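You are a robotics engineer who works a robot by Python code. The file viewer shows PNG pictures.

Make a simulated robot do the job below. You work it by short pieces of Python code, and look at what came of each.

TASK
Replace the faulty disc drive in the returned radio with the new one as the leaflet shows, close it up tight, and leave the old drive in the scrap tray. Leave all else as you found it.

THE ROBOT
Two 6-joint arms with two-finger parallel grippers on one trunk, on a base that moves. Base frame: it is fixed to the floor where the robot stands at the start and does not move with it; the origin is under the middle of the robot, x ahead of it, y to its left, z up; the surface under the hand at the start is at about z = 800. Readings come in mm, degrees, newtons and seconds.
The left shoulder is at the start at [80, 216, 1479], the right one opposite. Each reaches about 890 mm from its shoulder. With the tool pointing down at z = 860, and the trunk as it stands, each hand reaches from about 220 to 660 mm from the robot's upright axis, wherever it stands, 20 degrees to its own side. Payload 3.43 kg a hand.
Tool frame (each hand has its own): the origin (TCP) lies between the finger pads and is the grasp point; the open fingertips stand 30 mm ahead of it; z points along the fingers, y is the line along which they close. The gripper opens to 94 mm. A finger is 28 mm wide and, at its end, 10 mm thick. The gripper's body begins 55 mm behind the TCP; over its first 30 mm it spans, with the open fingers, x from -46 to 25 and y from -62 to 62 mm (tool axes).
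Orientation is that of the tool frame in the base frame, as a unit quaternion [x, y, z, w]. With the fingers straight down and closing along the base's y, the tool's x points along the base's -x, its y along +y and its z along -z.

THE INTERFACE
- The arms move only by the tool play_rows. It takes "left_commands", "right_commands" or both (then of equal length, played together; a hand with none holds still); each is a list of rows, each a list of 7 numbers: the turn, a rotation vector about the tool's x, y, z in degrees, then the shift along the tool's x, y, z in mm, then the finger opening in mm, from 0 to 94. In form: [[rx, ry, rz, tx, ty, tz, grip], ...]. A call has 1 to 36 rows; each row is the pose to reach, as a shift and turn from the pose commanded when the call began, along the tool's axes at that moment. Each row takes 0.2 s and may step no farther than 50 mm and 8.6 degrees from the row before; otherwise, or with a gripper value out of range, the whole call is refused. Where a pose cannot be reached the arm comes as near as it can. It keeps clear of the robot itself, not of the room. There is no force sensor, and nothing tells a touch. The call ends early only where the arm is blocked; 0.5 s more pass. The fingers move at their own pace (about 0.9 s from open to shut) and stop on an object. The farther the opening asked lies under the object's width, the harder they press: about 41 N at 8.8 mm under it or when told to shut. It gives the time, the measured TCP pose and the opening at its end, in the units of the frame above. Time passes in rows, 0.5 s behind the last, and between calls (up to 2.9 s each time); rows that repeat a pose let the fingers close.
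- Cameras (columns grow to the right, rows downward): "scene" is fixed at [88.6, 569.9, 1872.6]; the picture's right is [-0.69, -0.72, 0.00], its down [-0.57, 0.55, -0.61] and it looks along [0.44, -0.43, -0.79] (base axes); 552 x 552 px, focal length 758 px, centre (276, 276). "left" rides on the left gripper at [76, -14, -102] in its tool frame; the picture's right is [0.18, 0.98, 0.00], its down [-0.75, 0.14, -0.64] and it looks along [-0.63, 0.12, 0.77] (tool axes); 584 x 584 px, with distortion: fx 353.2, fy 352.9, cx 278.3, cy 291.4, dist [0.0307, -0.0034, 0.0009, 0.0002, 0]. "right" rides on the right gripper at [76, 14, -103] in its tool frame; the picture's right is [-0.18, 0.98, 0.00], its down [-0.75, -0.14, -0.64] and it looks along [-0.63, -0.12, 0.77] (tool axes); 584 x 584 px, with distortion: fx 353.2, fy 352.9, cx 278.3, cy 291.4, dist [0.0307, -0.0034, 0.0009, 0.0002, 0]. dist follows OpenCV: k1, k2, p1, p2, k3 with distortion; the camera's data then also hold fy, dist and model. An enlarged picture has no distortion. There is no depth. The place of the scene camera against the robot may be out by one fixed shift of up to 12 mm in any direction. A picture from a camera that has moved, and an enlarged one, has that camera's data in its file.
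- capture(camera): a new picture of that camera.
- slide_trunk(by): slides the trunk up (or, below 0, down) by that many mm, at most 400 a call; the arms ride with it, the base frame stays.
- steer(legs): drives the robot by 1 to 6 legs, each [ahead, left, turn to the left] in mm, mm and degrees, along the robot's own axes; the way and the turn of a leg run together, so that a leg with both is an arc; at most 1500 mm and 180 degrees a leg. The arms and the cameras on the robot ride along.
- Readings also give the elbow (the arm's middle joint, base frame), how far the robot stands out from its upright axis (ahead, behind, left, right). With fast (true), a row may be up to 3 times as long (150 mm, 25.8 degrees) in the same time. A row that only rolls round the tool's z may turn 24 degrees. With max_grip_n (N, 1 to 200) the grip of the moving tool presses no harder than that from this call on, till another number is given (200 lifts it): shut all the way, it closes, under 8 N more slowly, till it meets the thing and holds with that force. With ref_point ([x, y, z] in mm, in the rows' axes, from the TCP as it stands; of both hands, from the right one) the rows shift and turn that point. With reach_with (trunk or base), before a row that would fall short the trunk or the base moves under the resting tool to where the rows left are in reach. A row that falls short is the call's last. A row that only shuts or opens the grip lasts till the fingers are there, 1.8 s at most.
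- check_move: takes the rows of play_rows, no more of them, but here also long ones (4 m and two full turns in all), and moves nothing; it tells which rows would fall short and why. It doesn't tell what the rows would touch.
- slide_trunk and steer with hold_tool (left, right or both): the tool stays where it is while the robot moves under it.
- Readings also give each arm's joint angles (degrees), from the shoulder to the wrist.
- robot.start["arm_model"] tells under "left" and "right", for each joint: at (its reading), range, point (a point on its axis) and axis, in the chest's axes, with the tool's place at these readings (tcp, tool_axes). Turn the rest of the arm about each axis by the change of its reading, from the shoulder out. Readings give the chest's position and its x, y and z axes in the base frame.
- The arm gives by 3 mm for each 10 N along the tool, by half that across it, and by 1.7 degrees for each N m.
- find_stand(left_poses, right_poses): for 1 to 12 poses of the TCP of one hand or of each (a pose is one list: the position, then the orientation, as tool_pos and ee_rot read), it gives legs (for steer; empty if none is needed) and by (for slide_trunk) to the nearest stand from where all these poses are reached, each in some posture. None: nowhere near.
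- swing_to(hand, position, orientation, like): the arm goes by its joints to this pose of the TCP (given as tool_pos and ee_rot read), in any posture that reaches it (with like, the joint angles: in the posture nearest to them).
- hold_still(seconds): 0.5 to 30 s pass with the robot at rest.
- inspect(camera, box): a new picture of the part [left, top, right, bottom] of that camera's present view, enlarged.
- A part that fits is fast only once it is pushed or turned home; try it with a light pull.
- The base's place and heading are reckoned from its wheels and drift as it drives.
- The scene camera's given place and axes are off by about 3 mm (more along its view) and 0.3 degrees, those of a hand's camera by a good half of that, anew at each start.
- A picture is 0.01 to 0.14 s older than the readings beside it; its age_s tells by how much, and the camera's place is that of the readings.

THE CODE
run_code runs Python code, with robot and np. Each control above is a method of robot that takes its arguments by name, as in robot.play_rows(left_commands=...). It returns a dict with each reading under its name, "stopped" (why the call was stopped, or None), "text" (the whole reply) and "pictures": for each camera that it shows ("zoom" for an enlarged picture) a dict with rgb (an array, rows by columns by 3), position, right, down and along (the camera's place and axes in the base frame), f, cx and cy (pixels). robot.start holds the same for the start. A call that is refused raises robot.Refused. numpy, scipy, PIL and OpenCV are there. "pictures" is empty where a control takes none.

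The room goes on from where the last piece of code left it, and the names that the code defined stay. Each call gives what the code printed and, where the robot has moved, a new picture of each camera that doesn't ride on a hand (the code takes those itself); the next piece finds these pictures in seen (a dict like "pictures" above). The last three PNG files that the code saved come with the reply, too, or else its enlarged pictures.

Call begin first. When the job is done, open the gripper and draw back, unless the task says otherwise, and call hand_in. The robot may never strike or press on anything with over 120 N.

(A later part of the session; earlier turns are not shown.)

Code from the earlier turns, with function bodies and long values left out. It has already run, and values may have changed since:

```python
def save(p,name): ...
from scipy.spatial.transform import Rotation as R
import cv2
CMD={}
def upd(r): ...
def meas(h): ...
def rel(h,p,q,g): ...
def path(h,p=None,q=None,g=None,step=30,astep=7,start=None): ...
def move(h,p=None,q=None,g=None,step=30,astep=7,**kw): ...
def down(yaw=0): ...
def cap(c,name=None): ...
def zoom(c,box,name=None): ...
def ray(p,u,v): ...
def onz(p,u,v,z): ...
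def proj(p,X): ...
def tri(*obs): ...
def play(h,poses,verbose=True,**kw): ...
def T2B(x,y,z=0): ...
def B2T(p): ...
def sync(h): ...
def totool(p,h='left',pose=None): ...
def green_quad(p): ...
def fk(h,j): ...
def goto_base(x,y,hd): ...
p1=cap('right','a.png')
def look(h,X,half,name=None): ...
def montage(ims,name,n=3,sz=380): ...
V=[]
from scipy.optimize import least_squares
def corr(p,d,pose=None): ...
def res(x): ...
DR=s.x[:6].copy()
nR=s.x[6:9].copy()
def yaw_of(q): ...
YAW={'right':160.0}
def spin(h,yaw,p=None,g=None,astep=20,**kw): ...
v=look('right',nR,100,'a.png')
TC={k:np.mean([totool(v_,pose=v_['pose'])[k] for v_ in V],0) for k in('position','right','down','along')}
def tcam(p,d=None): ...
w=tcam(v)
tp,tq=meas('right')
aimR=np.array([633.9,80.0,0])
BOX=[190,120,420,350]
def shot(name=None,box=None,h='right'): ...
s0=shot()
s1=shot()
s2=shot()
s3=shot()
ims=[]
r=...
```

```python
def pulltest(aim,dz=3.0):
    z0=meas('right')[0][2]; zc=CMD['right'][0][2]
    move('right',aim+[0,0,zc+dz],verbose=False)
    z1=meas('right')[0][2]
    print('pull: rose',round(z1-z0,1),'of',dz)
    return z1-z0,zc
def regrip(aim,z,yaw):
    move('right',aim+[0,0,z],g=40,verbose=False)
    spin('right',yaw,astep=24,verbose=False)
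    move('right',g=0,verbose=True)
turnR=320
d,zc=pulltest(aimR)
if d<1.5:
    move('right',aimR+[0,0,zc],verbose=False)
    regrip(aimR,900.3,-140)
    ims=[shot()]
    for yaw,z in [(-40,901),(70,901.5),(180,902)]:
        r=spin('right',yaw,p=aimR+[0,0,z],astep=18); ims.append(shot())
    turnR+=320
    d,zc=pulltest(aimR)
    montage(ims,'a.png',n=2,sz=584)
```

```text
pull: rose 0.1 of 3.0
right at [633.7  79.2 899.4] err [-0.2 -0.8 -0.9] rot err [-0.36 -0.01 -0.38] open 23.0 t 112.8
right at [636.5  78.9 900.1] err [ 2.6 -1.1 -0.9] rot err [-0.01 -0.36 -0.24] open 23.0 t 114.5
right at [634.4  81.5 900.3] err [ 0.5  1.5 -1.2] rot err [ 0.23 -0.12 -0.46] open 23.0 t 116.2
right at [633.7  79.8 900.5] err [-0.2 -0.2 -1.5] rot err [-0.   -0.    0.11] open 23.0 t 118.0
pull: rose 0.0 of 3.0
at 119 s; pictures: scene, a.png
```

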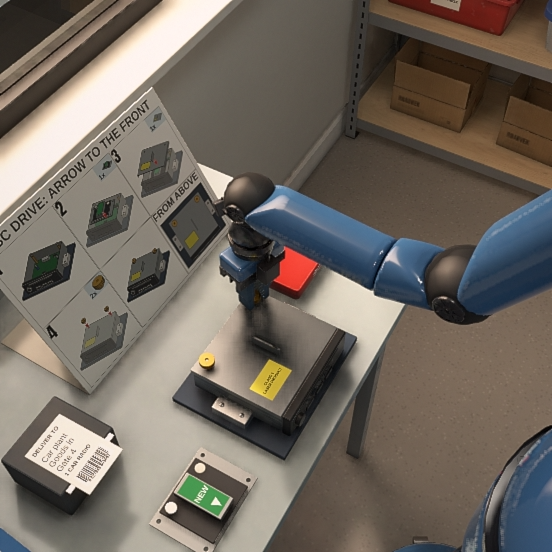

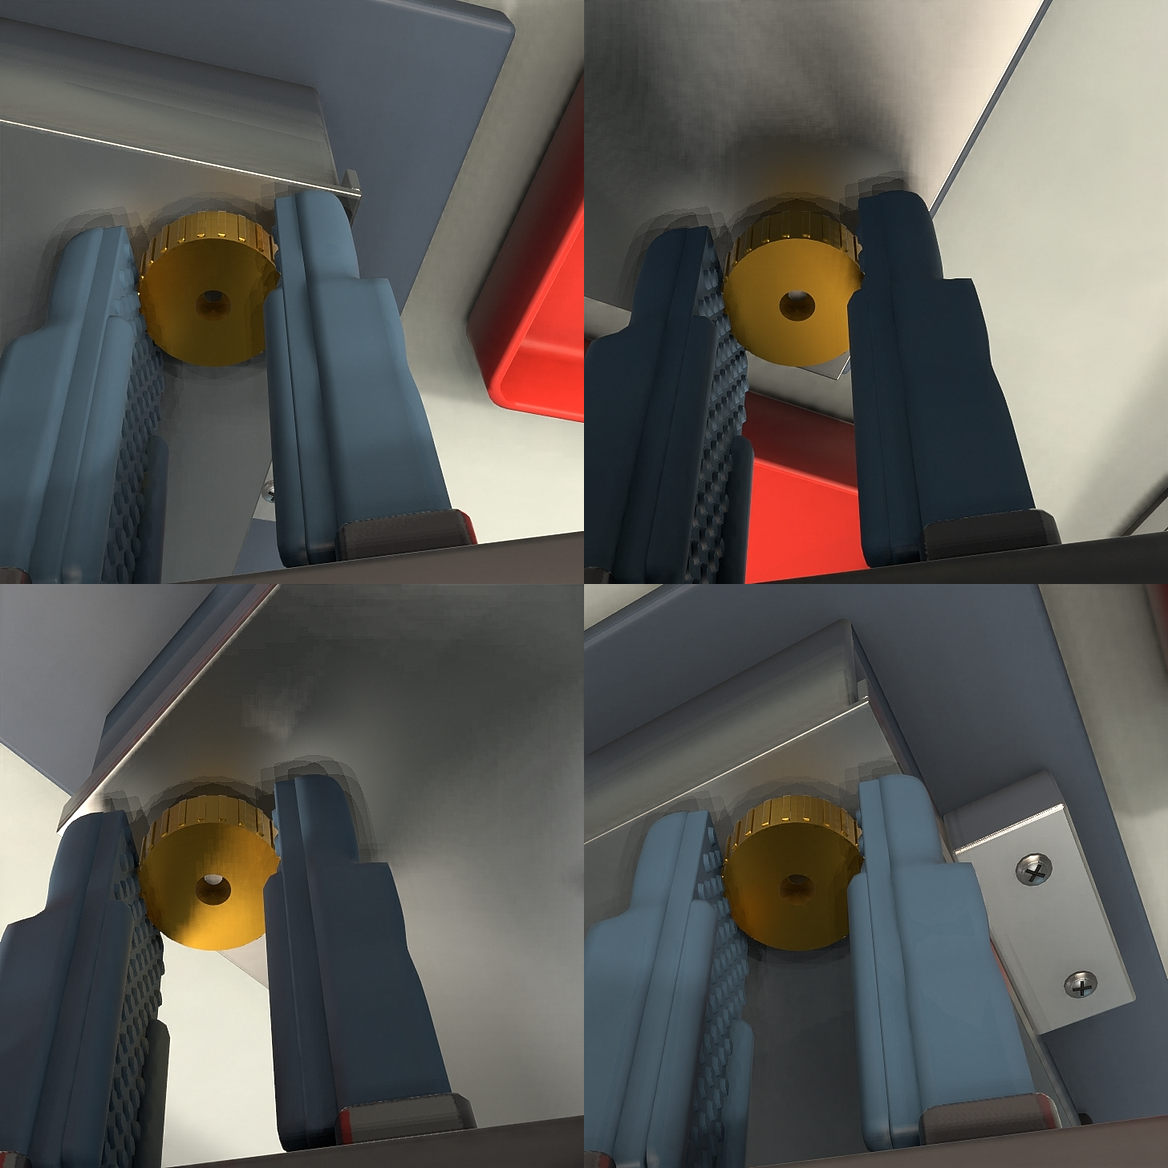

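```python
def nutmask(p):
    im=cv2.GaussianBlur(np.asarray(p['rgb']).astype(np.float32),(0,0),1.0)
    Rr,G,B=im[...,0],im[...,1],im[...,2]
    m=((B<0.55*Rr)&(G>0.45*Rr)&(G<1.02*Rr)&(Rr>25)).astype(np.uint8)
    m=cv2.morphologyEx(m,cv2.MORPH_OPEN,np.ones((5,5),np.uint8))
    return m
def nutfit(p,zt,rad=11.7,guess=(0,0),dbg=None):
    # centre of the nut's top face in the tool frame, from the far half of its outline
    w=tcam(p); m=nutmask(p)
    cs,_=cv2.findContours(m,cv2.RETR_EXTERNAL,cv2.CHAIN_APPROX_NONE)
    c=max(cs,key=cv2.contourArea)[:,0,:]
    Q=np.array([onz(w,u,v_,zt)[:2] for u,v_ in c[::2]])
    c0=np.array([Q[:,0].min()+rad,(Q[:,1].min()+Q[:,1].max())/2])
    for it in range(3):
        d=Q-c0; sel=d[:,0]<-1.0
        s_=least_squares(lambda x:np.linalg.norm(Q[sel]-x[:2],axis=1)-x[2],np.r_[c0,rad],loss='soft_l1',f_scale=0.2)
        c0=s_.x[:2]
    return c0,s_.x[2],np.std(s_.fun)
print(nutfit(s0,898.6-879.2),onz(tcam(s0),217,312,19.4))
def centre_on_nut(ztop,tol=0.4,n=4):
    for i in range(n):
        z=shot(); tp,tq=meas('right')
        c,rad,sd=nutfit(z,tp[2]-ztop)
        print('  nut in tool',c,'r',round(rad,2),'sd',round(sd,2),'tcp',tp)
        if np.linalg.norm(c)<tol or i==n-1 or sd>0.5 or np.linalg.norm(c)>6: break
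        d=tq.apply([c[0],c[1],0]); d[2]=0
        move('right',CMD['right'][0]+d,verbose=False)
    return z,c
move('right',aimR+[0,0,zc],verbose=False)
move('right',aimR+[0,0,901.3],g=40,verbose=False)
spin('right',-140,astep=24)
z,c=centre_on_nut(881.2); save(z,'a.png'); print(CMD['right'][0])
```

```text
(array([0.23, 0.42]), np.float64(12.055779932618142), np.float64(0.08048331230035304)) [-0.07  0.49 19.4 ]
right at [632.9  79.9 900.6] err [-1.  -0.1 -0.7] rot err [-0.11 -0.04 -0.12] open 39.9 t 123.9
  nut in tool [1.67 1.38] r 12.0 sd 0.08 tcp [632.9  79.9 900.6]
  nut in tool [-0.35 -0.17] r 11.94 sd 0.07 tcp [635.7  81.  899.8]
[636.07  80.02 901.3 ]
at 125 s; pictures: scene, a.png
```

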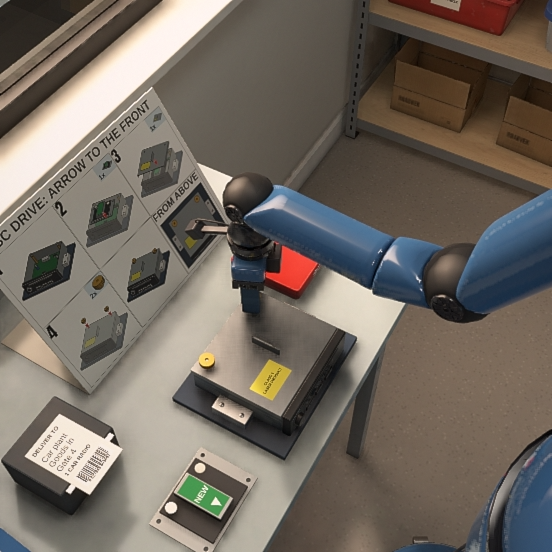

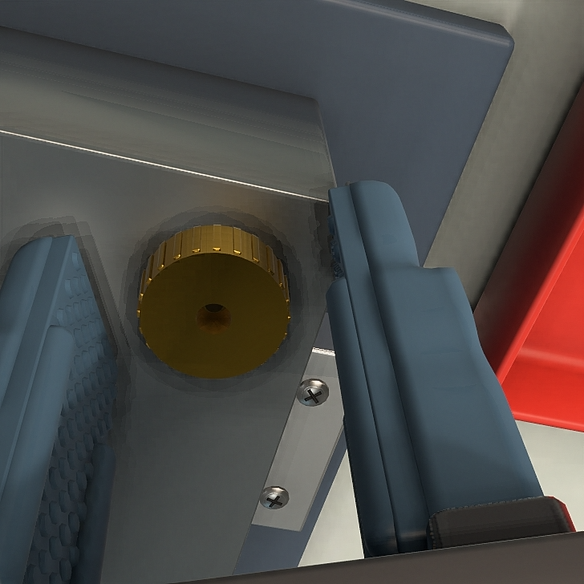

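```python
move('right',g=0)
aimR=np.array([634.5,80.0,0])
ims=[shot()]
for yaw,z in [(-60,902),(16.4,902.4),(100,902.8),(180,903.2)]:
    r=spin('right',yaw,p=aimR+[0,0,z],astep=18); ims.append(shot())
turnR+=320
d,zc=pulltest(aimR)
ims.append(shot())
montage(ims,'a.png')
```

```text
right at [633.9  80.  899.5] err [-2.17 -0.02 -1.8 ] rot err [-0.08  0.22 -0.01] open 22.3 t 125.9
right at [633.7  80.  899.7] err [-0.8  0.  -2.3] rot err [-0.16 -0.04 -0.  ] open 22.3 t 127.3
right at [633.7  79.9 899.8] err [-0.8 -0.1 -2.6] rot err [ 0.24 -0.08 -0.3 ] open 22.3 t 128.6
right at [633.8  79.9 900. ] err [-0.7 -0.1 -2.8] rot err [ 0.16  0.01 -0.18] open 22.3 t 129.9
right at [634.6  79.9 901. ] err [ 0.1 -0.1 -2.2] rot err [-0.11  0.23  0.  ] open 22.3 t 131.3
pull: rose 0.0 of 3.0
at 132 s; pictures: scene, a.png
```

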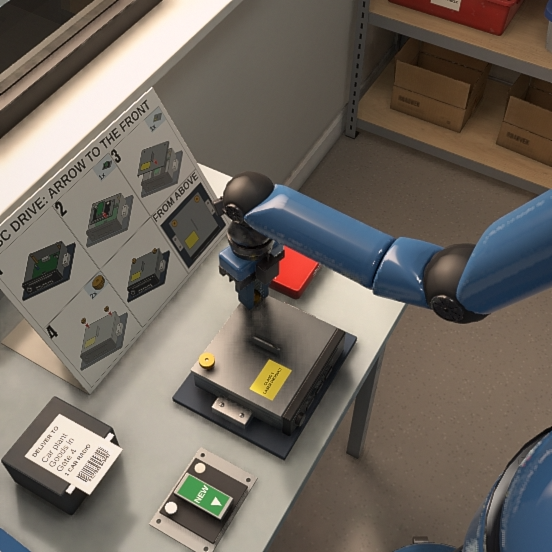

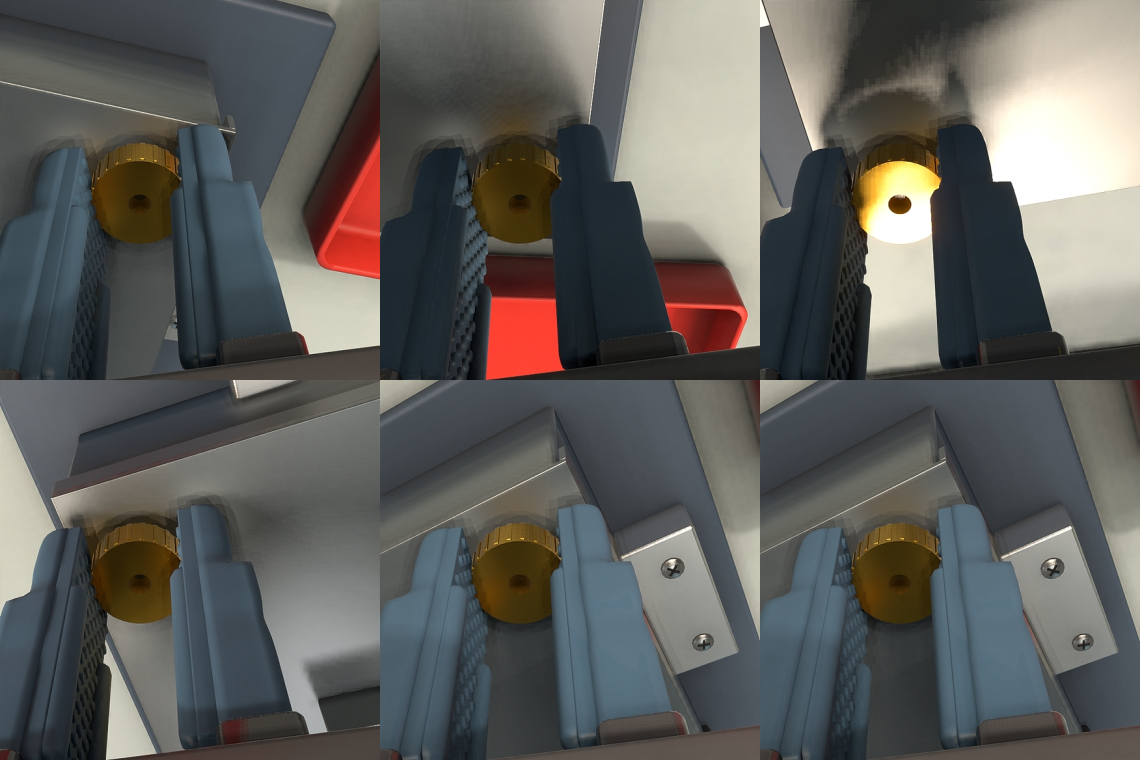

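```python
PITCH=0.7
def unscrew_stroke(aim,turn,ztop0,y0=-140,y1=180,zc=None):
    zt=ztop0+PITCH*turn/360
    zg=zt+19.6
    if zc is not None: move('right',aim+[0,0,zc-1],verbose=False)
    move('right',aim+[0,0,zg],g=40,verbose=False)
    spin('right',y0,astep=24,verbose=False)
    centre_on_nut(zt,tol=0.5)
    move('right',g=0)
    za=meas('right')[0][2]; log=[]
    for f in (0.25,0.5,0.75,1):
        spin('right',y0+(y1-y0)*f,p=aim+[0,0,za+2.0+0.7*f],astep=18,verbose=False); log.append(meas('right')[0])
    print(np.array(log).tolist())
    return pulltest(aim)
ims=[]
for i in range(3):
    d,zc=unscrew_stroke(aimR,turnR,879.2,zc=zc); turnR+=320; ims.append(shot())
    print('turn',turnR)
    if d>1.2: break
montage(ims,'a.png')
```

```text
nut in tool [0.71 0.01] r 11.97 sd 0.09 tcp [635.4  79.5 899.4]
  nut in tool [0.69 0.13] r 11.93 sd 0.09 tcp [635.3  79.5 899.3]
  nut in tool [-1.58  0.01] r 12.13 sd 0.08 tcp [634.4  80.1 901.7]
  nut in tool [-0.26 -0.08] r 12.05 sd 0.07 tcp [634.5  80.4 900.4]
right at [634.4  80.4 899.9] err [-0.06  0.63 -0.77] rot err [-0.11 -0.04 -0.01] open 22.7 t 138.5
[[634.5, 80.4, 900.1], [634.6, 80.4, 900.3], [634.5, 80.5, 900.5], [634.4, 80.5, 900.7]]
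pull: rose 0.0 of 3.0
turn 1280
  nut in tool [1.27 0.2 ] r 12.0 sd 0.08 tcp [633.3  78.3 900.7]
  nut in tool [-1.11  0.13] r 12.18 sd 0.08 tcp [633.9  80.8 903.3]
  nut in tool [0.48 0.29] r 12.08 sd 0.08 tcp [633.8  79.2 901.5]
  nut in tool [0.56 0.19] r 12.07 sd 0.08 tcp [633.9  79.1 901.5]
right at [634.3  79.1 901.8] err [-1.1  -0.84  0.51] rot err [-0.03 -0.25 -0.12] open 22.7 t 151.3
[[635.1, 79.7, 901.2], [635.1, 80.2, 902.1], [634.8, 79.7, 904.7], [633.5, 80.0, 904.0]]
pull: rose 4.0 of 3.0
turn 1600
at 157 s; pictures: scene, a.png
```

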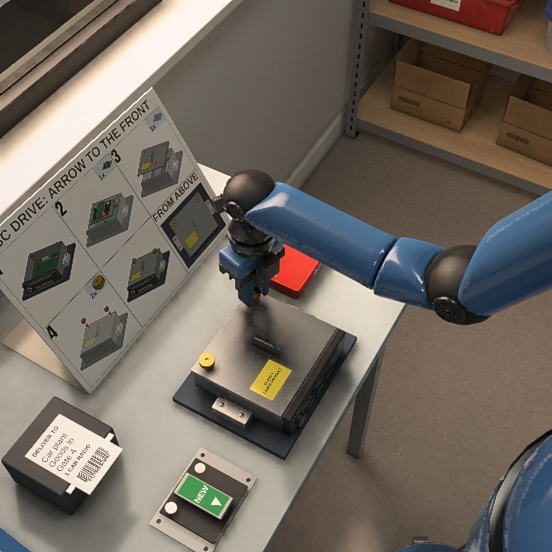

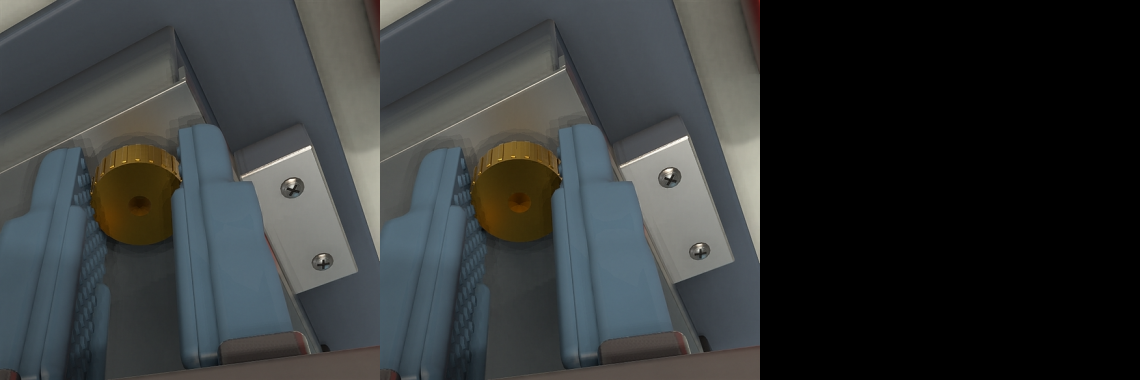

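```python
ims=[]
for z in [910,915,922,940]:
    move('right',aimR+[0,0,z],step=3 if z<930 else 10); ims.append(shot())
refR_lift=ims
montage(ims,'a.png',n=2,sz=584)
```

```text
right at [633.2  79.9 910.5] err [-1.3 -0.1  0.5] rot err [-0.23 -0.23 -0.11] open 22.6 t 158.0
right at [633.1  79.6 914.7] err [-1.4 -0.4 -0.3] rot err [-0.23 -0.23 -0.11] open 22.6 t 158.7
right at [634.1  79.8 921.8] err [-0.4 -0.2 -0.2] rot err [-0.23 -0.23 -0.11] open 22.6 t 159.8
right at [633.3  79.2 940.2] err [-1.2 -0.8  0.2] rot err [-0.23 -0.23 -0.11] open 22.6 t 160.7
at 161 s; pictures: scene, a.png
```

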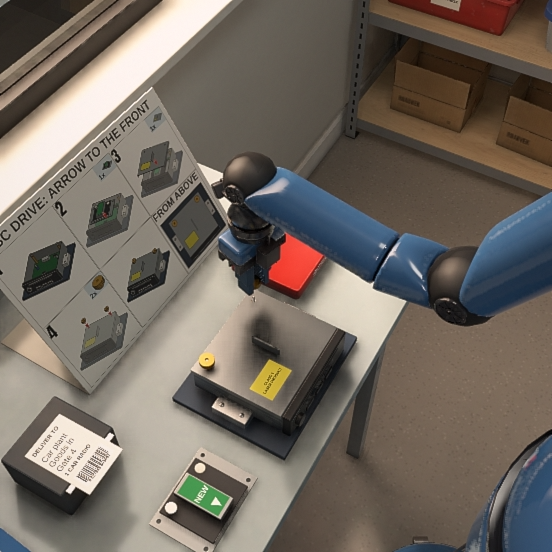

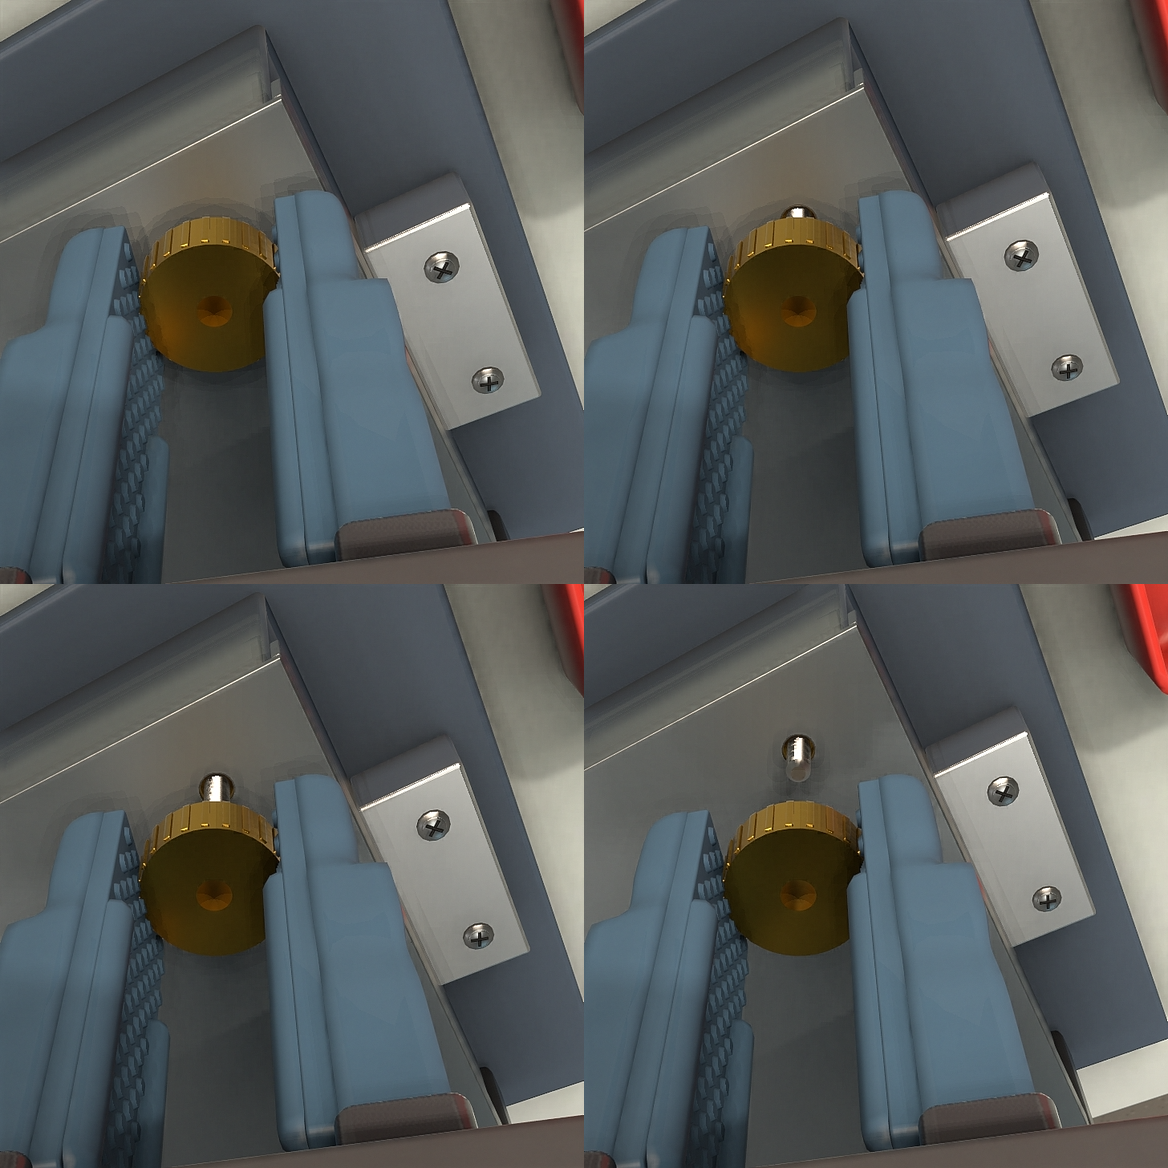

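```python
parkR=T2B(515,-300); parkL=T2B(515,-235)
def setdown(xy,zs,thr=1.8):
    for z in zs:
        move('right',np.r_[xy[:2],z],step=5)
        if meas('right')[0][2]-z>thr: return z
    return None
spin('right',16.4,p=parkR+[0,0,940],astep=8)
move('right',parkR+[0,0,850],step=20)
zz=setdown(parkR,[839,836,834,832.5,831],1.5); print(zz)
a=shot()
move('right',g=40)
b=shot()
move('right',parkR+[0,0,870],step=10)
c=shot()
montage([a,b,c],'a.png')
```

```text
right at [ 576.7 -142.5  938.7] err [-2.05 -0.11 -1.3 ] rot err [ 0.03 -0.23 -0.07] open 22.6 t 165.8
right at [ 578.8 -143.7  851. ] err [ 0.05 -1.31  1.  ] rot err [ 0.03 -0.23 -0.07] open 22.6 t 167.1
right at [ 578.6 -142.   838.3] err [-0.15  0.39 -0.7 ] rot err [ 0.03 -0.23 -0.07] open 22.6 t 168.0
right at [ 578.3 -142.9  835.7] err [-0.45 -0.51 -0.3 ] rot err [ 0.03 -0.23 -0.07] open 22.6 t 168.6
right at [ 578.7 -143.8  834.2] err [-0.05 -1.41  0.2 ] rot err [ 0.03 -0.23 -0.07] open 22.6 t 169.1
right at [ 578.7 -143.8  834.2] err [-0.05 -1.41  1.7 ] rot err [ 0.02 -0.11 -0.07] open 22.6 t 169.5
832.5
right at [ 577.7 -142.5  831.7] err [-1.05 -0.11 -0.8 ] rot err [ 0.02 -0.11 -0.07] open 39.5 t 170.3
right at [ 576.4 -142.7  869.3] err [-2.35 -0.31 -0.7 ] rot err [ 0.03 -0.23 -0.07] open 39.5 t 171.5
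at 172 s; pictures: scene, a.png
```

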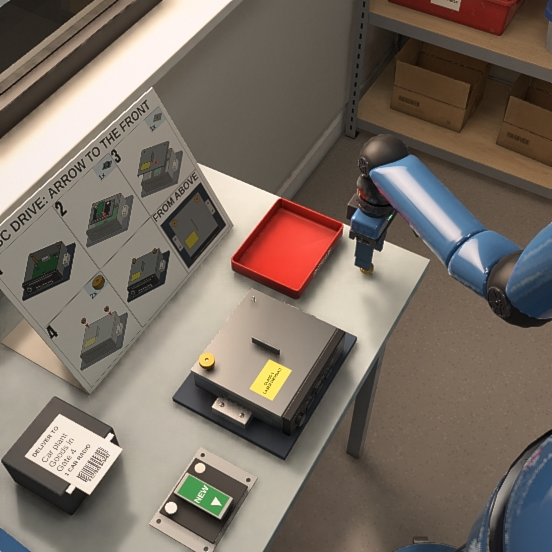

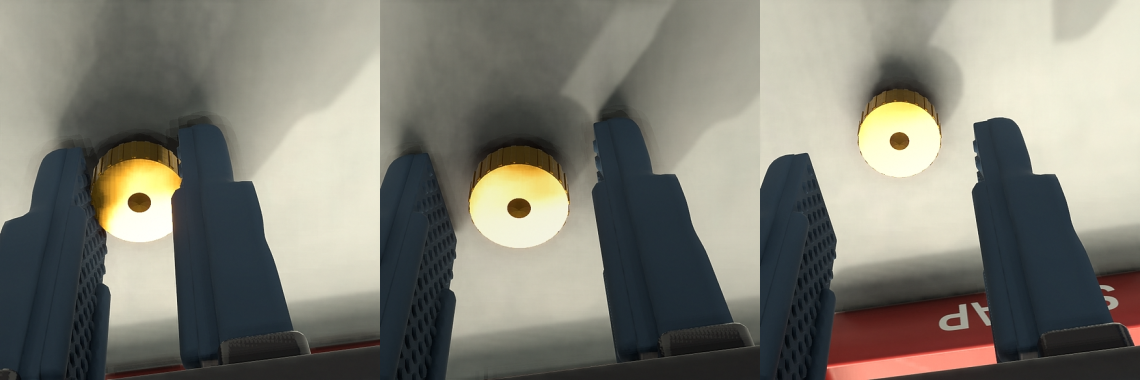

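```python
p1['pose']=(np.array([611.0,53.8,999.5]),down(16.4))
nL=onz(corr(p1,DR),539.5,156,879.2); print(nL,B2T(nL))
move('right',parkR+[0,0,945],step=30)
move('right',np.r_[nL[:2],945],step=40,g=44)
r=spin('right',-125,astep=24); print(r['right_joint angles'])
move('right',np.r_[nL[:2],914],step=10)
z,c=centre_on_nut(879.2,tol=0.6,n=3); save(z,'a.png'); print(CMD['right'][0])
```

```text
[595.64 214.19 879.2 ] [631.88  37.31 879.2 ]
right at [ 577.5 -141.6  944.7] err [-1.25  0.79 -0.3 ] rot err [-0.08 -0.24 -0.07] open 39.5 t 172.6
right at [598.5 217.3 944.3] err [ 2.86  3.11 -0.7 ] rot err [-0.08 -0.24 -0.07] open 43.7 t 174.9
right at [596.2 214.  944.3] err [ 0.56 -0.19 -0.7 ] rot err [-0.31  0.1  -0.49] open 43.7 t 176.6
[-12.5, 23.2, 0.0, 73.7, -0.1, -97.0, 154.4]
right at [595.8 214.4 913.6] err [ 0.16  0.21 -0.4 ] rot err [-0.31  0.1  -0.33] open 43.7 t 177.9
  nut in tool [-0.62 -0.8 ] r 12.03 sd 0.08 tcp [595.8 214.4 913.6]
  nut in tool [0.94 0.63] r 11.88 sd 0.09 tcp [593.7 214.9 911.9]
  nut in tool [-1.77 -1.03] r 12.16 sd 0.08 tcp [596.2 215.5 915. ]
[595.67 214.56 914.  ]
at 179 s; pictures: scene, a.png
```

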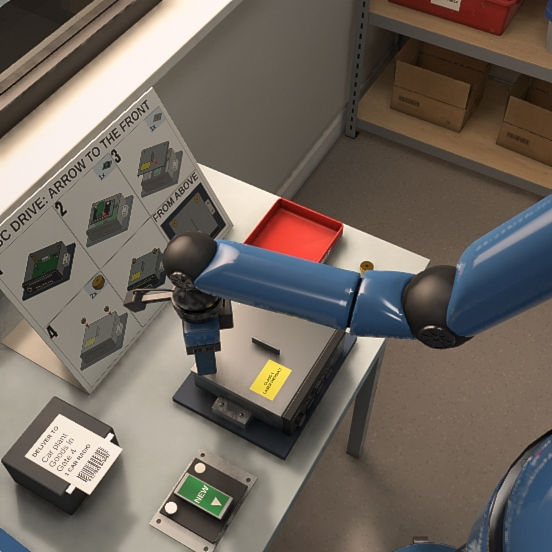

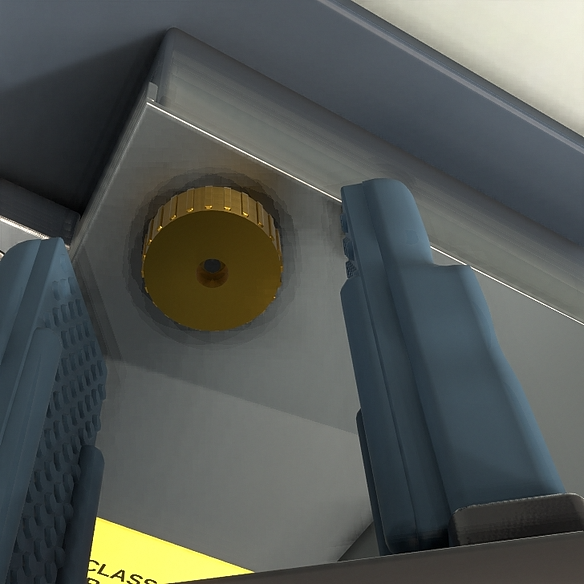

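```python
def nutfit3(p,zt=20):
    c,rad,sd=nutfit(p,zt); o=tcam(p)['position']
    X=o+(np.r_[c,zt]-o)*12.03/rad
    return X,sd
def centre_on_nut(tol=0.5,n=4):
    for i in range(n):
        z=shot(); tq=CMD['right'][1]
        X,sd=nutfit3(z)
        print('  nut in tool',X,'sd',round(sd,2),'-> world',CMD['right'][0]+tq.apply(X))
        if np.linalg.norm(X[:2])<tol or i==n-1 or sd>0.4 or np.linalg.norm(X[:2])>6: break
        d=tq.apply([X[0],X[1],0]); d[2]=0
        move('right',CMD['right'][0]+d*0.9,verbose=False)
    return z,X
def unscrew_stroke(aim,turn,ztop0,y0,y1,zc=None,first=False):
    zt=ztop0+PITCH*turn/360
    zg=zt+19.6
    if zc is not None: move('right',aim+[0,0,zc-1.5],verbose=False)
    move('right',aim+[0,0,zg],g=40,verbose=False,step=5)
    spin('right',y0,astep=24,verbose=False)
    z,X=centre_on_nut()
    assert np.linalg.norm(X[:2])<1.5
    move('right',g=0); log=[]
    for f in (0.25,0.5,0.75,1):
        spin('right',y0+(y1-y0)*f,p=aim+[0,0,zg+1.2+0.7*f],astep=18,verbose=False); log.append(meas('right')[0])
    print(np.array(log).tolist())
    return pulltest(aim)
z,X=centre_on_nut()
aimL=np.r_[CMD['right'][0][:2],0]; print(aimL)
turnL=0; zc=None; ims=[]
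for i in range(3):
    d,zc=unscrew_stroke(aimL,turnL,879.2,-125,195,zc=zc); turnL+=320; ims.append(shot())
    print('turn',turnL)
    if d>1.8: break
montage(ims,'a.png')
```

```text
nut in tool [-1.15 -0.88 34.61] sd 0.07 -> world [594.29 214.12 879.39]
  nut in tool [ 0.46  0.64 35.08] sd 0.07 -> world [595.22 214.17 878.92]
  nut in tool [ 0.58  0.76 35.06] sd 0.07 -> world [596.09 214.21 878.94]
  nut in tool [-0.69 -0.61 34.99] sd 0.08 -> world [595.1  213.99 879.01]
[596.  214.2   0. ]
  nut in tool [ 1.32 -1.19 18.7 ] sd 0.08 -> world [595.78 215.96 880.1 ]
  nut in tool [-1.17  0.16 19.83] sd 0.08 -> world [595.26 214.74 878.97]
  nut in tool [-0.24  0.51 19.34] sd 0.09 -> world [595.59 214.36 879.46]
  nut in tool [ 0.93 -0.43 18.84] sd 0.07 -> world [595.75 215.42 879.96]
right at [594.2 212.7 897.9] err [-1.36 -1.71 -0.9 ] rot err [-0.31  0.1  -0.33] open 22.7 t 185.4
[[595.8, 213.3, 897.8], [596.4, 213.9, 899.6], [595.5, 214.0, 898.0], [595.4, 213.5, 898.2]]
pull: rose 0.0 of 3.0
turn 320
  nut in tool [-0.94  0.01 19.62] sd 0.09 -> world [595.46 213.43 879.8 ]
  nut in tool [ 0.15 -0.82 19.05] sd 0.08 -> world [594.94 214.1  880.37]
  nut in tool [ 0.78  0.25 19.94] sd 0.07 -> world [595.65 214.53 879.48]
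  nut in tool [-0.45  0.07 19.11] sd 0.09 -> world [595.39 214.07 880.31]
right at [593.5 215.2 900. ] err [-2.08  0.71  0.58] rot err [ 0.26 -0.25  0.03] open 22.5 t 198.9
[[593.0, 215.2, 900.2], [593.0, 214.7, 900.4], [595.3, 212.7, 901.2], [595.6, 213.1, 901.4]]
pull: rose 0.0 of 3.0
turn 640
  nut in tool [-1.32  0.31 20.45] sd 0.08 -> world [595.5  212.94 879.59]
  nut in tool [-0.59 -0.5  20.48] sd 0.07 -> world [594.8  212.87 879.56]
  nut in tool [ 0.19  0.39 20.21] sd 0.08 -> world [595.3  212.82 879.84]
right at [595.7 213.8 900.9] err [0.83 0.91 0.86] rot err [-0.15 -0.21 -0.23] open 22.5 t 211.6
[[595.7, 214.8, 899.0], [595.1, 214.0, 899.7], [595.1, 214.9, 900.6], [594.5, 213.5, 900.7]]
pull: rose 0.0 of 3.0
turn 960
at 218 s; pictures: scene, a.png
```

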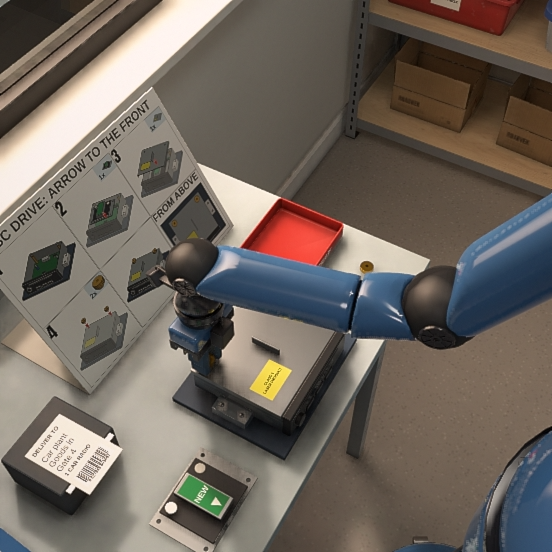

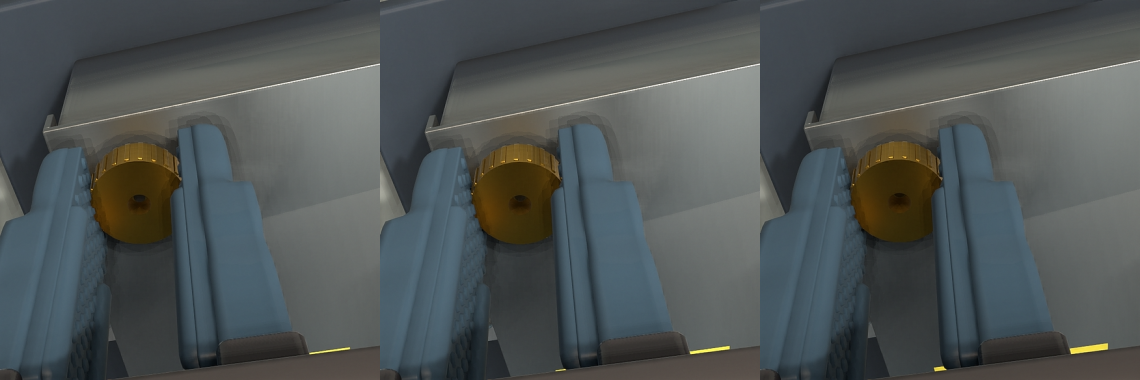

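```python
aimL=np.array([595.4,213.9,0]); ims=[]
for i in range(3):
    d,zc=unscrew_stroke(aimL,turnL,879.2,-125,195,zc=zc); turnL+=320; ims.append(shot())
    print('turn',turnL)
    if d>1.0 or turnL>=1600: break
montage(ims,'a.png')
```

```text
nut in tool [-0.27 -0.22 19.49] sd 0.07 -> world [595.06 213.81 881.18]
right at [595.  214.2 899.7] err [-0.4   0.3  -0.97] rot err [-0.21  0.15 -0.33] open 22.3 t 223.5
[[595.2, 214.2, 899.9], [595.1, 214.5, 900.1], [595.1, 214.6, 900.3], [595.0, 214.3, 900.5]]
pull: rose 0.0 of 3.0
turn 1280
  nut in tool [ 0.79 -0.24 19.91] sd 0.07 -> world [595.66 214.69 881.38]
  nut in tool [-0.14  0.74 19.5 ] sd 0.07 -> world [596.16 214.07 881.79]
  nut in tool [ 0.09 -0.1  19.68] sd 0.08 -> world [596.08 214.25 881.61]
right at [595.8 213.1 901.3] err [-0.31 -1.02  0.01] rot err [ 0.    0.   -0.08] open 23.0 t 236.1
[[595.9, 213.1, 901.5], [595.9, 213.2, 901.6], [595.3, 214.0, 901.6], [595.0, 213.9, 901.3]]
pull: rose 7.3 of 3.0
turn 1600
at 243 s; pictures: scene, a.png
```

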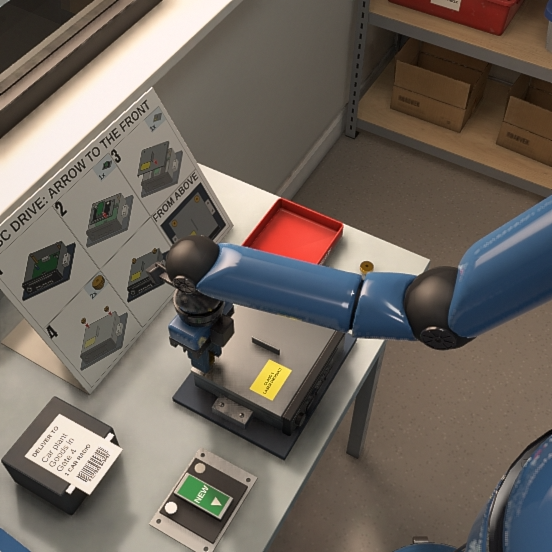

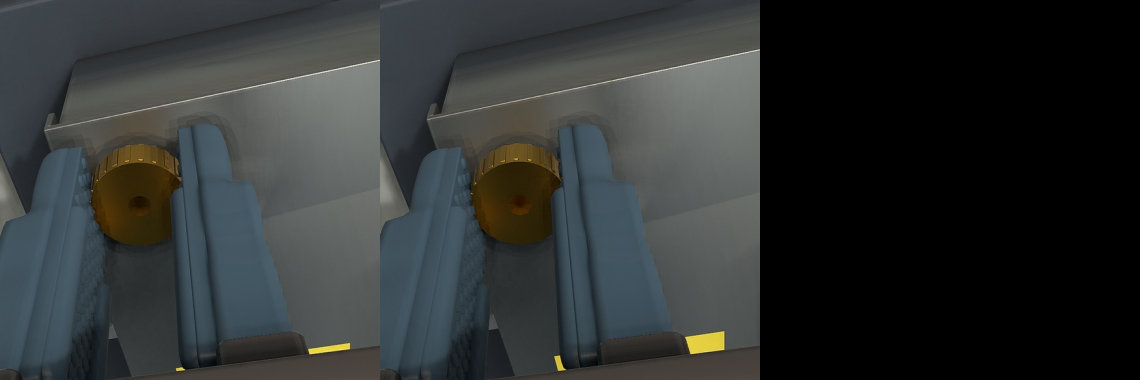

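```python
ims=[]
for z in [910,915,922,940]:
    move('right',aimL+[0,0,z],step=3 if z<930 else 10); ims.append(shot())
refL_lift=ims
spin('right',16.4,p=aimL+[0,0,945],astep=24)
move('right',parkL+[0,0,945],step=40)
move('right',parkL+[0,0,850],step=20)
zz=setdown(parkL,[839,836,834,832.8],1.5); print(zz)
a=shot()
move('right',g=40)
move('right',parkL+[0,0,870],step=10)
c=shot()
montage(ims+[a,c],'a.png')
```

```text
right at [595.8 214.9 910.9] err [0.4 1.  0.9] rot err [ 0.03 -0.23 -0.07] open 22.4 t 243.8
right at [595.3 213.5 914.6] err [-0.1 -0.4 -0.4] rot err [ 0.03 -0.23 -0.07] open 22.4 t 244.7
right at [594.8 214.4 921.7] err [-0.6  0.5 -0.3] rot err [ 0.03 -0.23 -0.07] open 22.4 t 245.7
right at [595.9 215.2 940.7] err [0.5 1.3 0.7] rot err [ 0.03 -0.23 -0.07] open 22.4 t 246.4
right at [594.7 213.6 945.5] err [-0.7 -0.3  0.5] rot err [-0.34 -0.05  0.28] open 22.4 t 248.6
right at [561.6 -80.8 943.8] err [ 1.2  -0.77 -1.2 ] rot err [-0.21 -0.15  0.04] open 22.4 t 250.7
right at [560.2 -82.  850.3] err [-0.2  -1.97  0.3 ] rot err [-0.34 -0.05  0.04] open 22.4 t 252.1
right at [559.6 -80.4 839.6] err [-0.8  -0.37  0.6 ] rot err [-0.32 -0.16  0.04] open 22.4 t 253.1
right at [560.6 -79.5 837.5] err [0.2  0.53 1.5 ] rot err [-0.34 -0.05  0.04] open 22.4 t 253.5
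right at [560.2 -79.7 835.1] err [-0.2   0.33  1.1 ] rot err [-0.34 -0.05  0.04] open 22.4 t 254.1
right at [560.3 -79.6 835.1] err [-0.1   0.43  2.3 ] rot err [-0.34 -0.05  0.04] open 22.4 t 254.4
832.8
right at [560.9 -80.3 833. ] err [ 0.5  -0.27  0.2 ] rot err [-0.34 -0.05  0.04] open 40.2 t 255.2
right at [558.4 -80.1 870.9] err [-2.   -0.07  0.9 ] rot err [-0.32 -0.16  0.04] open 40.2 t 256.4
at 256 s; pictures: scene, a.png
```

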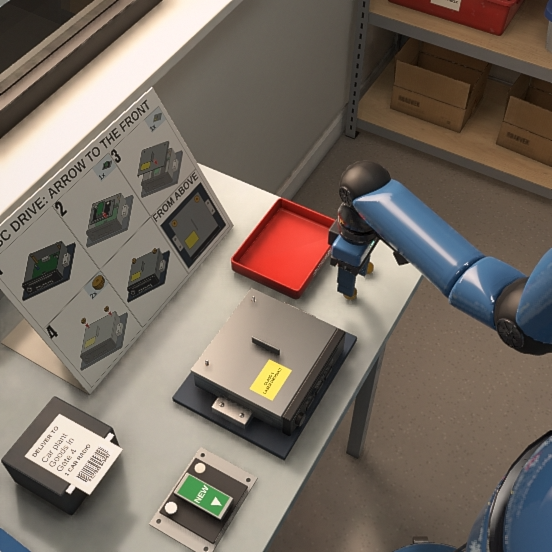

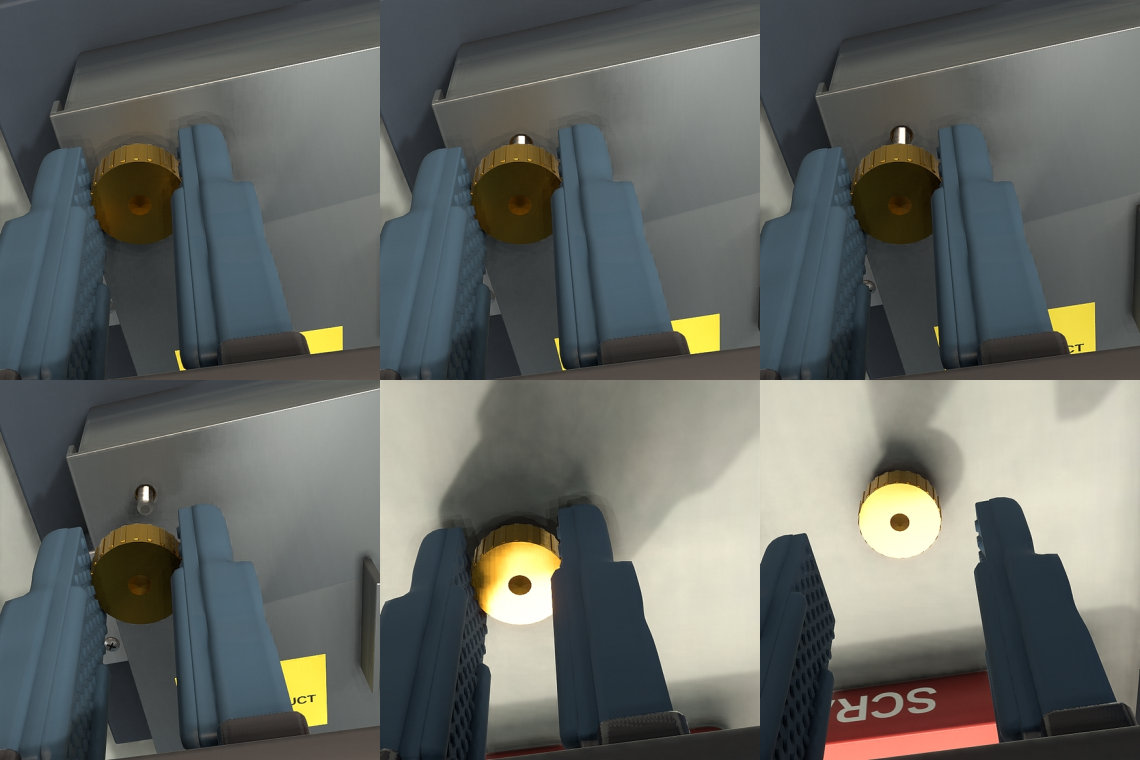

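```python
RY=16.2
mid=(aimR+aimL)/2
ex=np.array([np.cos(np.radians(RY)),np.sin(np.radians(RY)),0]); ey=np.array([-ex[1],ex[0],0]); ez=np.array([0,0,1.])
def RF(a,b,z): return mid+ex*a+ey*b+ez*z
def toRF(p): d=np.array(p)-mid; return np.array([d@ex,d@ey,d[2]])
def wcam(p):
    # camera in the base frame from the commanded pose and the calibration
    tp,tq=p['cmd']; w=tcam(p); w['position']=tp+tq.apply(w['position'])
    for kk in('right','down','along'): w[kk]=tq.apply(w[kk])
    return w
def shot(name=None,box=None,h='right'):
    z=zoom(h,BOX if box is None else box,name); z['pose']=meas(h); z['cmd']=(CMD[h][0].copy(),CMD[h][1]); return z
move('right',parkL+[0,0,945],step=30)
YAW['right']=RY
move('right',RF(-63,0,945),down(RY),g=60,step=40)
f1=shot('a.png',[140,30,440,330])
move('right',RF(-110,30,935),down(RY),step=40)
f2=shot('b.png',[100,80,400,380])
```

```text
right at [559.5 -78.7 945.4] err [-0.9   1.33  0.4 ] rot err [-0.32 -0.16  0.04] open 40.2 t 257.6
right at [555.1 129.8 945.1] err [0.65 0.43 0.1 ] rot err [ 0.03 -0.23 -0.22] open 59.6 t 259.3
right at [498.9 144.8 935.3] err [-2.05 -0.27  0.3 ] rot err [ 0.15 -0.21 -0.22] open 59.6 t 260.3
at 260 s; pictures: scene, a.png, b.png
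```

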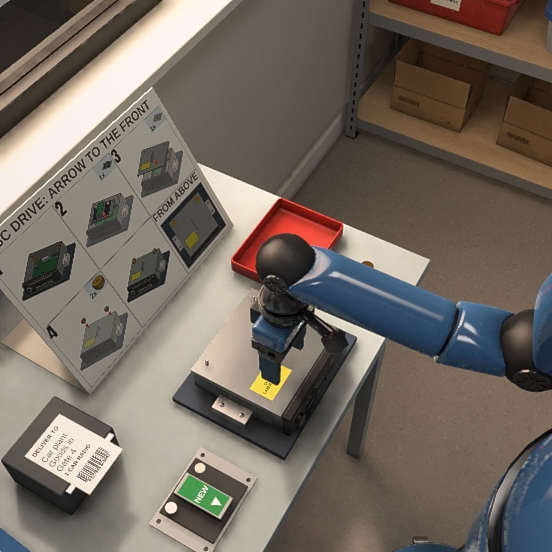

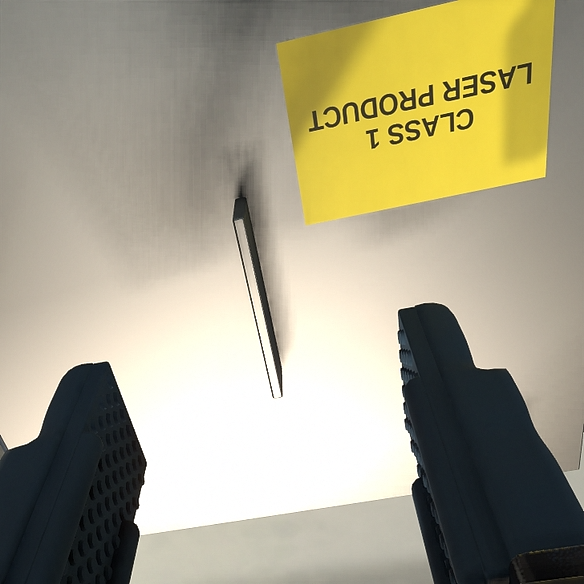

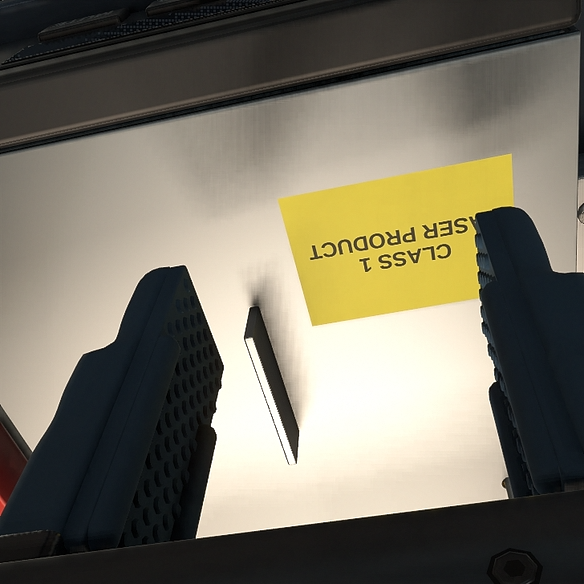

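```python
w1,w2=wcam(f1),wcam(f2)
for n,a,b in [('finF',(238.5,220),(248.5,338)),('finB',(277.5,397),(293,463.5)),('finFbot',(240.5,198),(254.5,307)),('lab1',(276,43),(279,199)),('lab2',(305,224),(312,326)),('lab3',(555,-5),(511,153))]:
    X,e=tri((w1,*a),(w2,*b)); print(n,toRF(X),e)
print(toRF(onz(w2,100,132,865)),toRF(onz(w2,500,47,865)), toRF(onz(w1,141,535,865)),toRF(onz(w1,411,495,865)))
```

```text
finF [-88.69   0.04 883.52] [0.74 0.74]
finB [-40.31   0.21 882.61] [0.83 0.83]
finFbot [-89.26   0.16 868.67] [0.81 0.81]
lab1 [-118.78   14.81  868.53] [1.01 1.01]
lab2 [-80.15  14.79 868.89] [0.84 0.84]
lab3 [-115.3    75.46  859.51] [0.02 0.02]
[-141.63  -23.6   865.  ] [-141.98   73.16  865.  ] [ 16.02 -60.61 865.  ] [ 15.71  35.12 865.  ]
at 260 s; pictures: none, as the robot has not moved
```

```python
lidG=RF(-63.5,0,897.5)
move('right',RF(-63.5,0,930),g=24)
move('right',lidG,step=8)
a=shot()
move('right',g=0)
play('right',[tuple(CMD['right'])]*2)
FULL=[0,0,584,584]
def fullshot(name=None):
    p=cap('right',name); p['pose']=meas('right'); p['cmd']=(CMD['right'][0].copy(),CMD['right'][1]); return p
lid_ref=[fullshot()]
for dz in (4,9,16,28):
    move('right',lidG+[0,0,dz],step=3); lid_ref.append(fullshot())
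montage([a]+lid_ref,'a.png')
zz=zoom('scene',[165,270,365,470],'b.png')
```

```text
right at [554.3 129.5 930.3] err [0.33 0.27 0.3 ] rot err [ 0.13 -0.1  -0.22] open 23.5 t 261.3
right at [554.3 127.7 898. ] err [ 0.33 -1.53  0.5 ] rot err [ 0.13 -0.1  -0.22] open 23.5 t 262.8
right at [554.6 127.9 897.8] err [ 0.63 -1.33  0.3 ] rot err [ 0.02 -0.11 -0.1 ] open 2.6 t 263.5
right at [554.6 127.9 897.8] err [ 0.63 -1.33  0.3 ] rot err [ 0.02 -0.11 -0.1 ] open 2.2 t 264.0
right at [552.4 129.  899.3] err [-1.57 -0.23 -2.2 ] rot err [ 0.02 -0.11 -0.22] open 2.2 t 264.7
right at [554.7 128.4 906.4] err [ 0.73 -0.83 -0.1 ] rot err [ 0.02 -0.11 -0.22] open 2.2 t 265.6
right at [554.6 130.7 914.3] err [0.63 1.47 0.8 ] rot err [ 0.02 -0.11 -0.22] open 2.2 t 266.6
right at [554.  129.2 925.8] err [ 0.03 -0.03  0.3 ] rot err [ 0.02 -0.11 -0.22] open 2.2 t 267.8
at 268 s; pictures: scene, a.png, b.png
```

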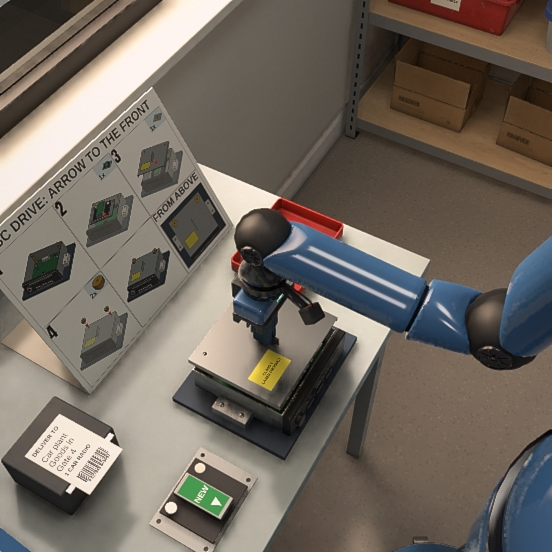

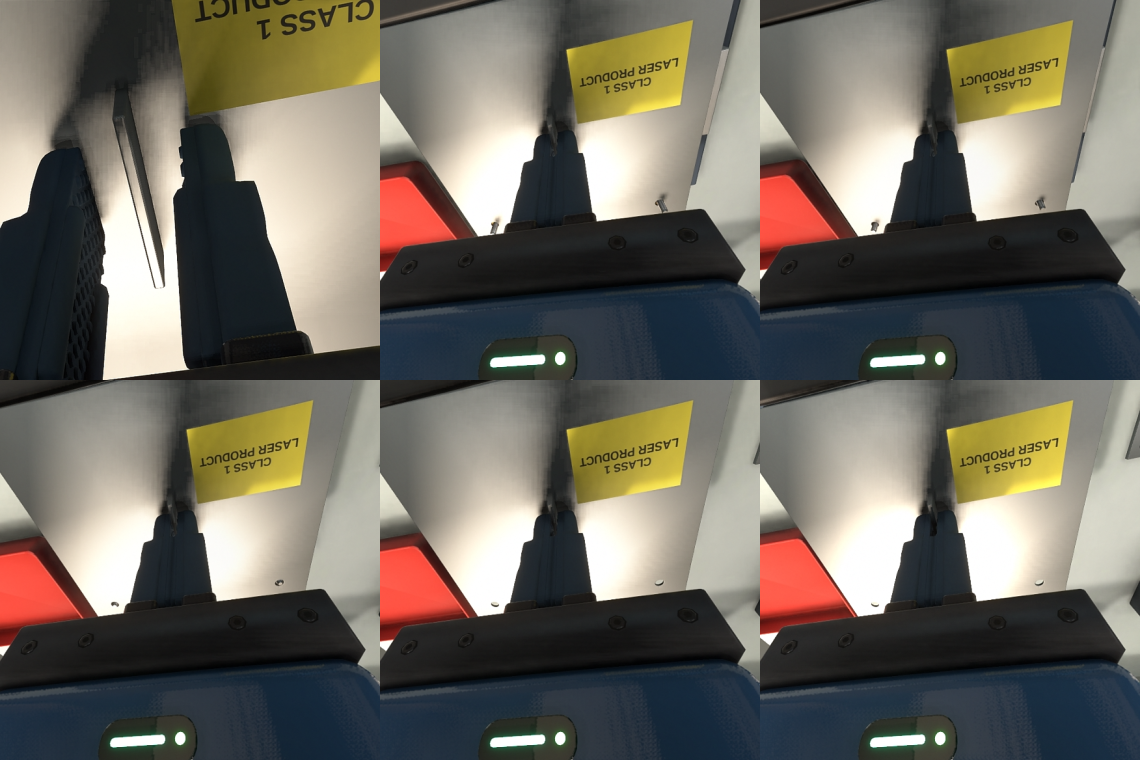

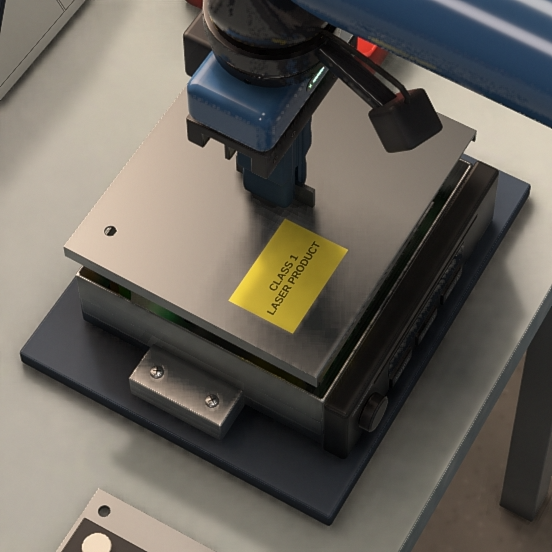

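```python
lidP=T2B(540,382)
move('right',lidG+[0,0,75],step=15)
print(robot.check_move(right_commands=[rel('right',lidP+[0,0,975],down(RY),0)])['text'])
r=move('right',lidP+[0,0,975],step=25); print(r['right_joint angles'])
def trunk(by):
    r=upd(robot.slide_trunk(by=by))
    for h in('left','right'):
        CMD[h][0]=CMD[h][0]+[0,0,by]
        print(h,'meas-cmd',meas(h)[0]-CMD[h][0])
    print('chest',r['chest position'],r['stopped'])
    return r
r=trunk(-105)
a=fullshot('a.png')
```

```text
right at [554.2 128.4 973.4] err [ 0.23 -0.83  0.9 ] rot err [ 0.02 -0.11 -0.22] open 2.2 t 268.9
every row is in reach
right at [411.7 519.9 975.7] err [1.52 0.98 0.7 ] rot err [ 0.02 -0.11 -0.22] open 2.2 t 273.3
[-49.0, 45.0, 0.0, 41.4, -0.1, -86.3, 49.4]
left meas-cmd [-0.03  0.52 -0.5 ]
right meas-cmd [ 0.02 -1.02 -0.5 ]
chest [25.0, 159.9, 1364.9] None
at 275 s; pictures: scene, a.png
```

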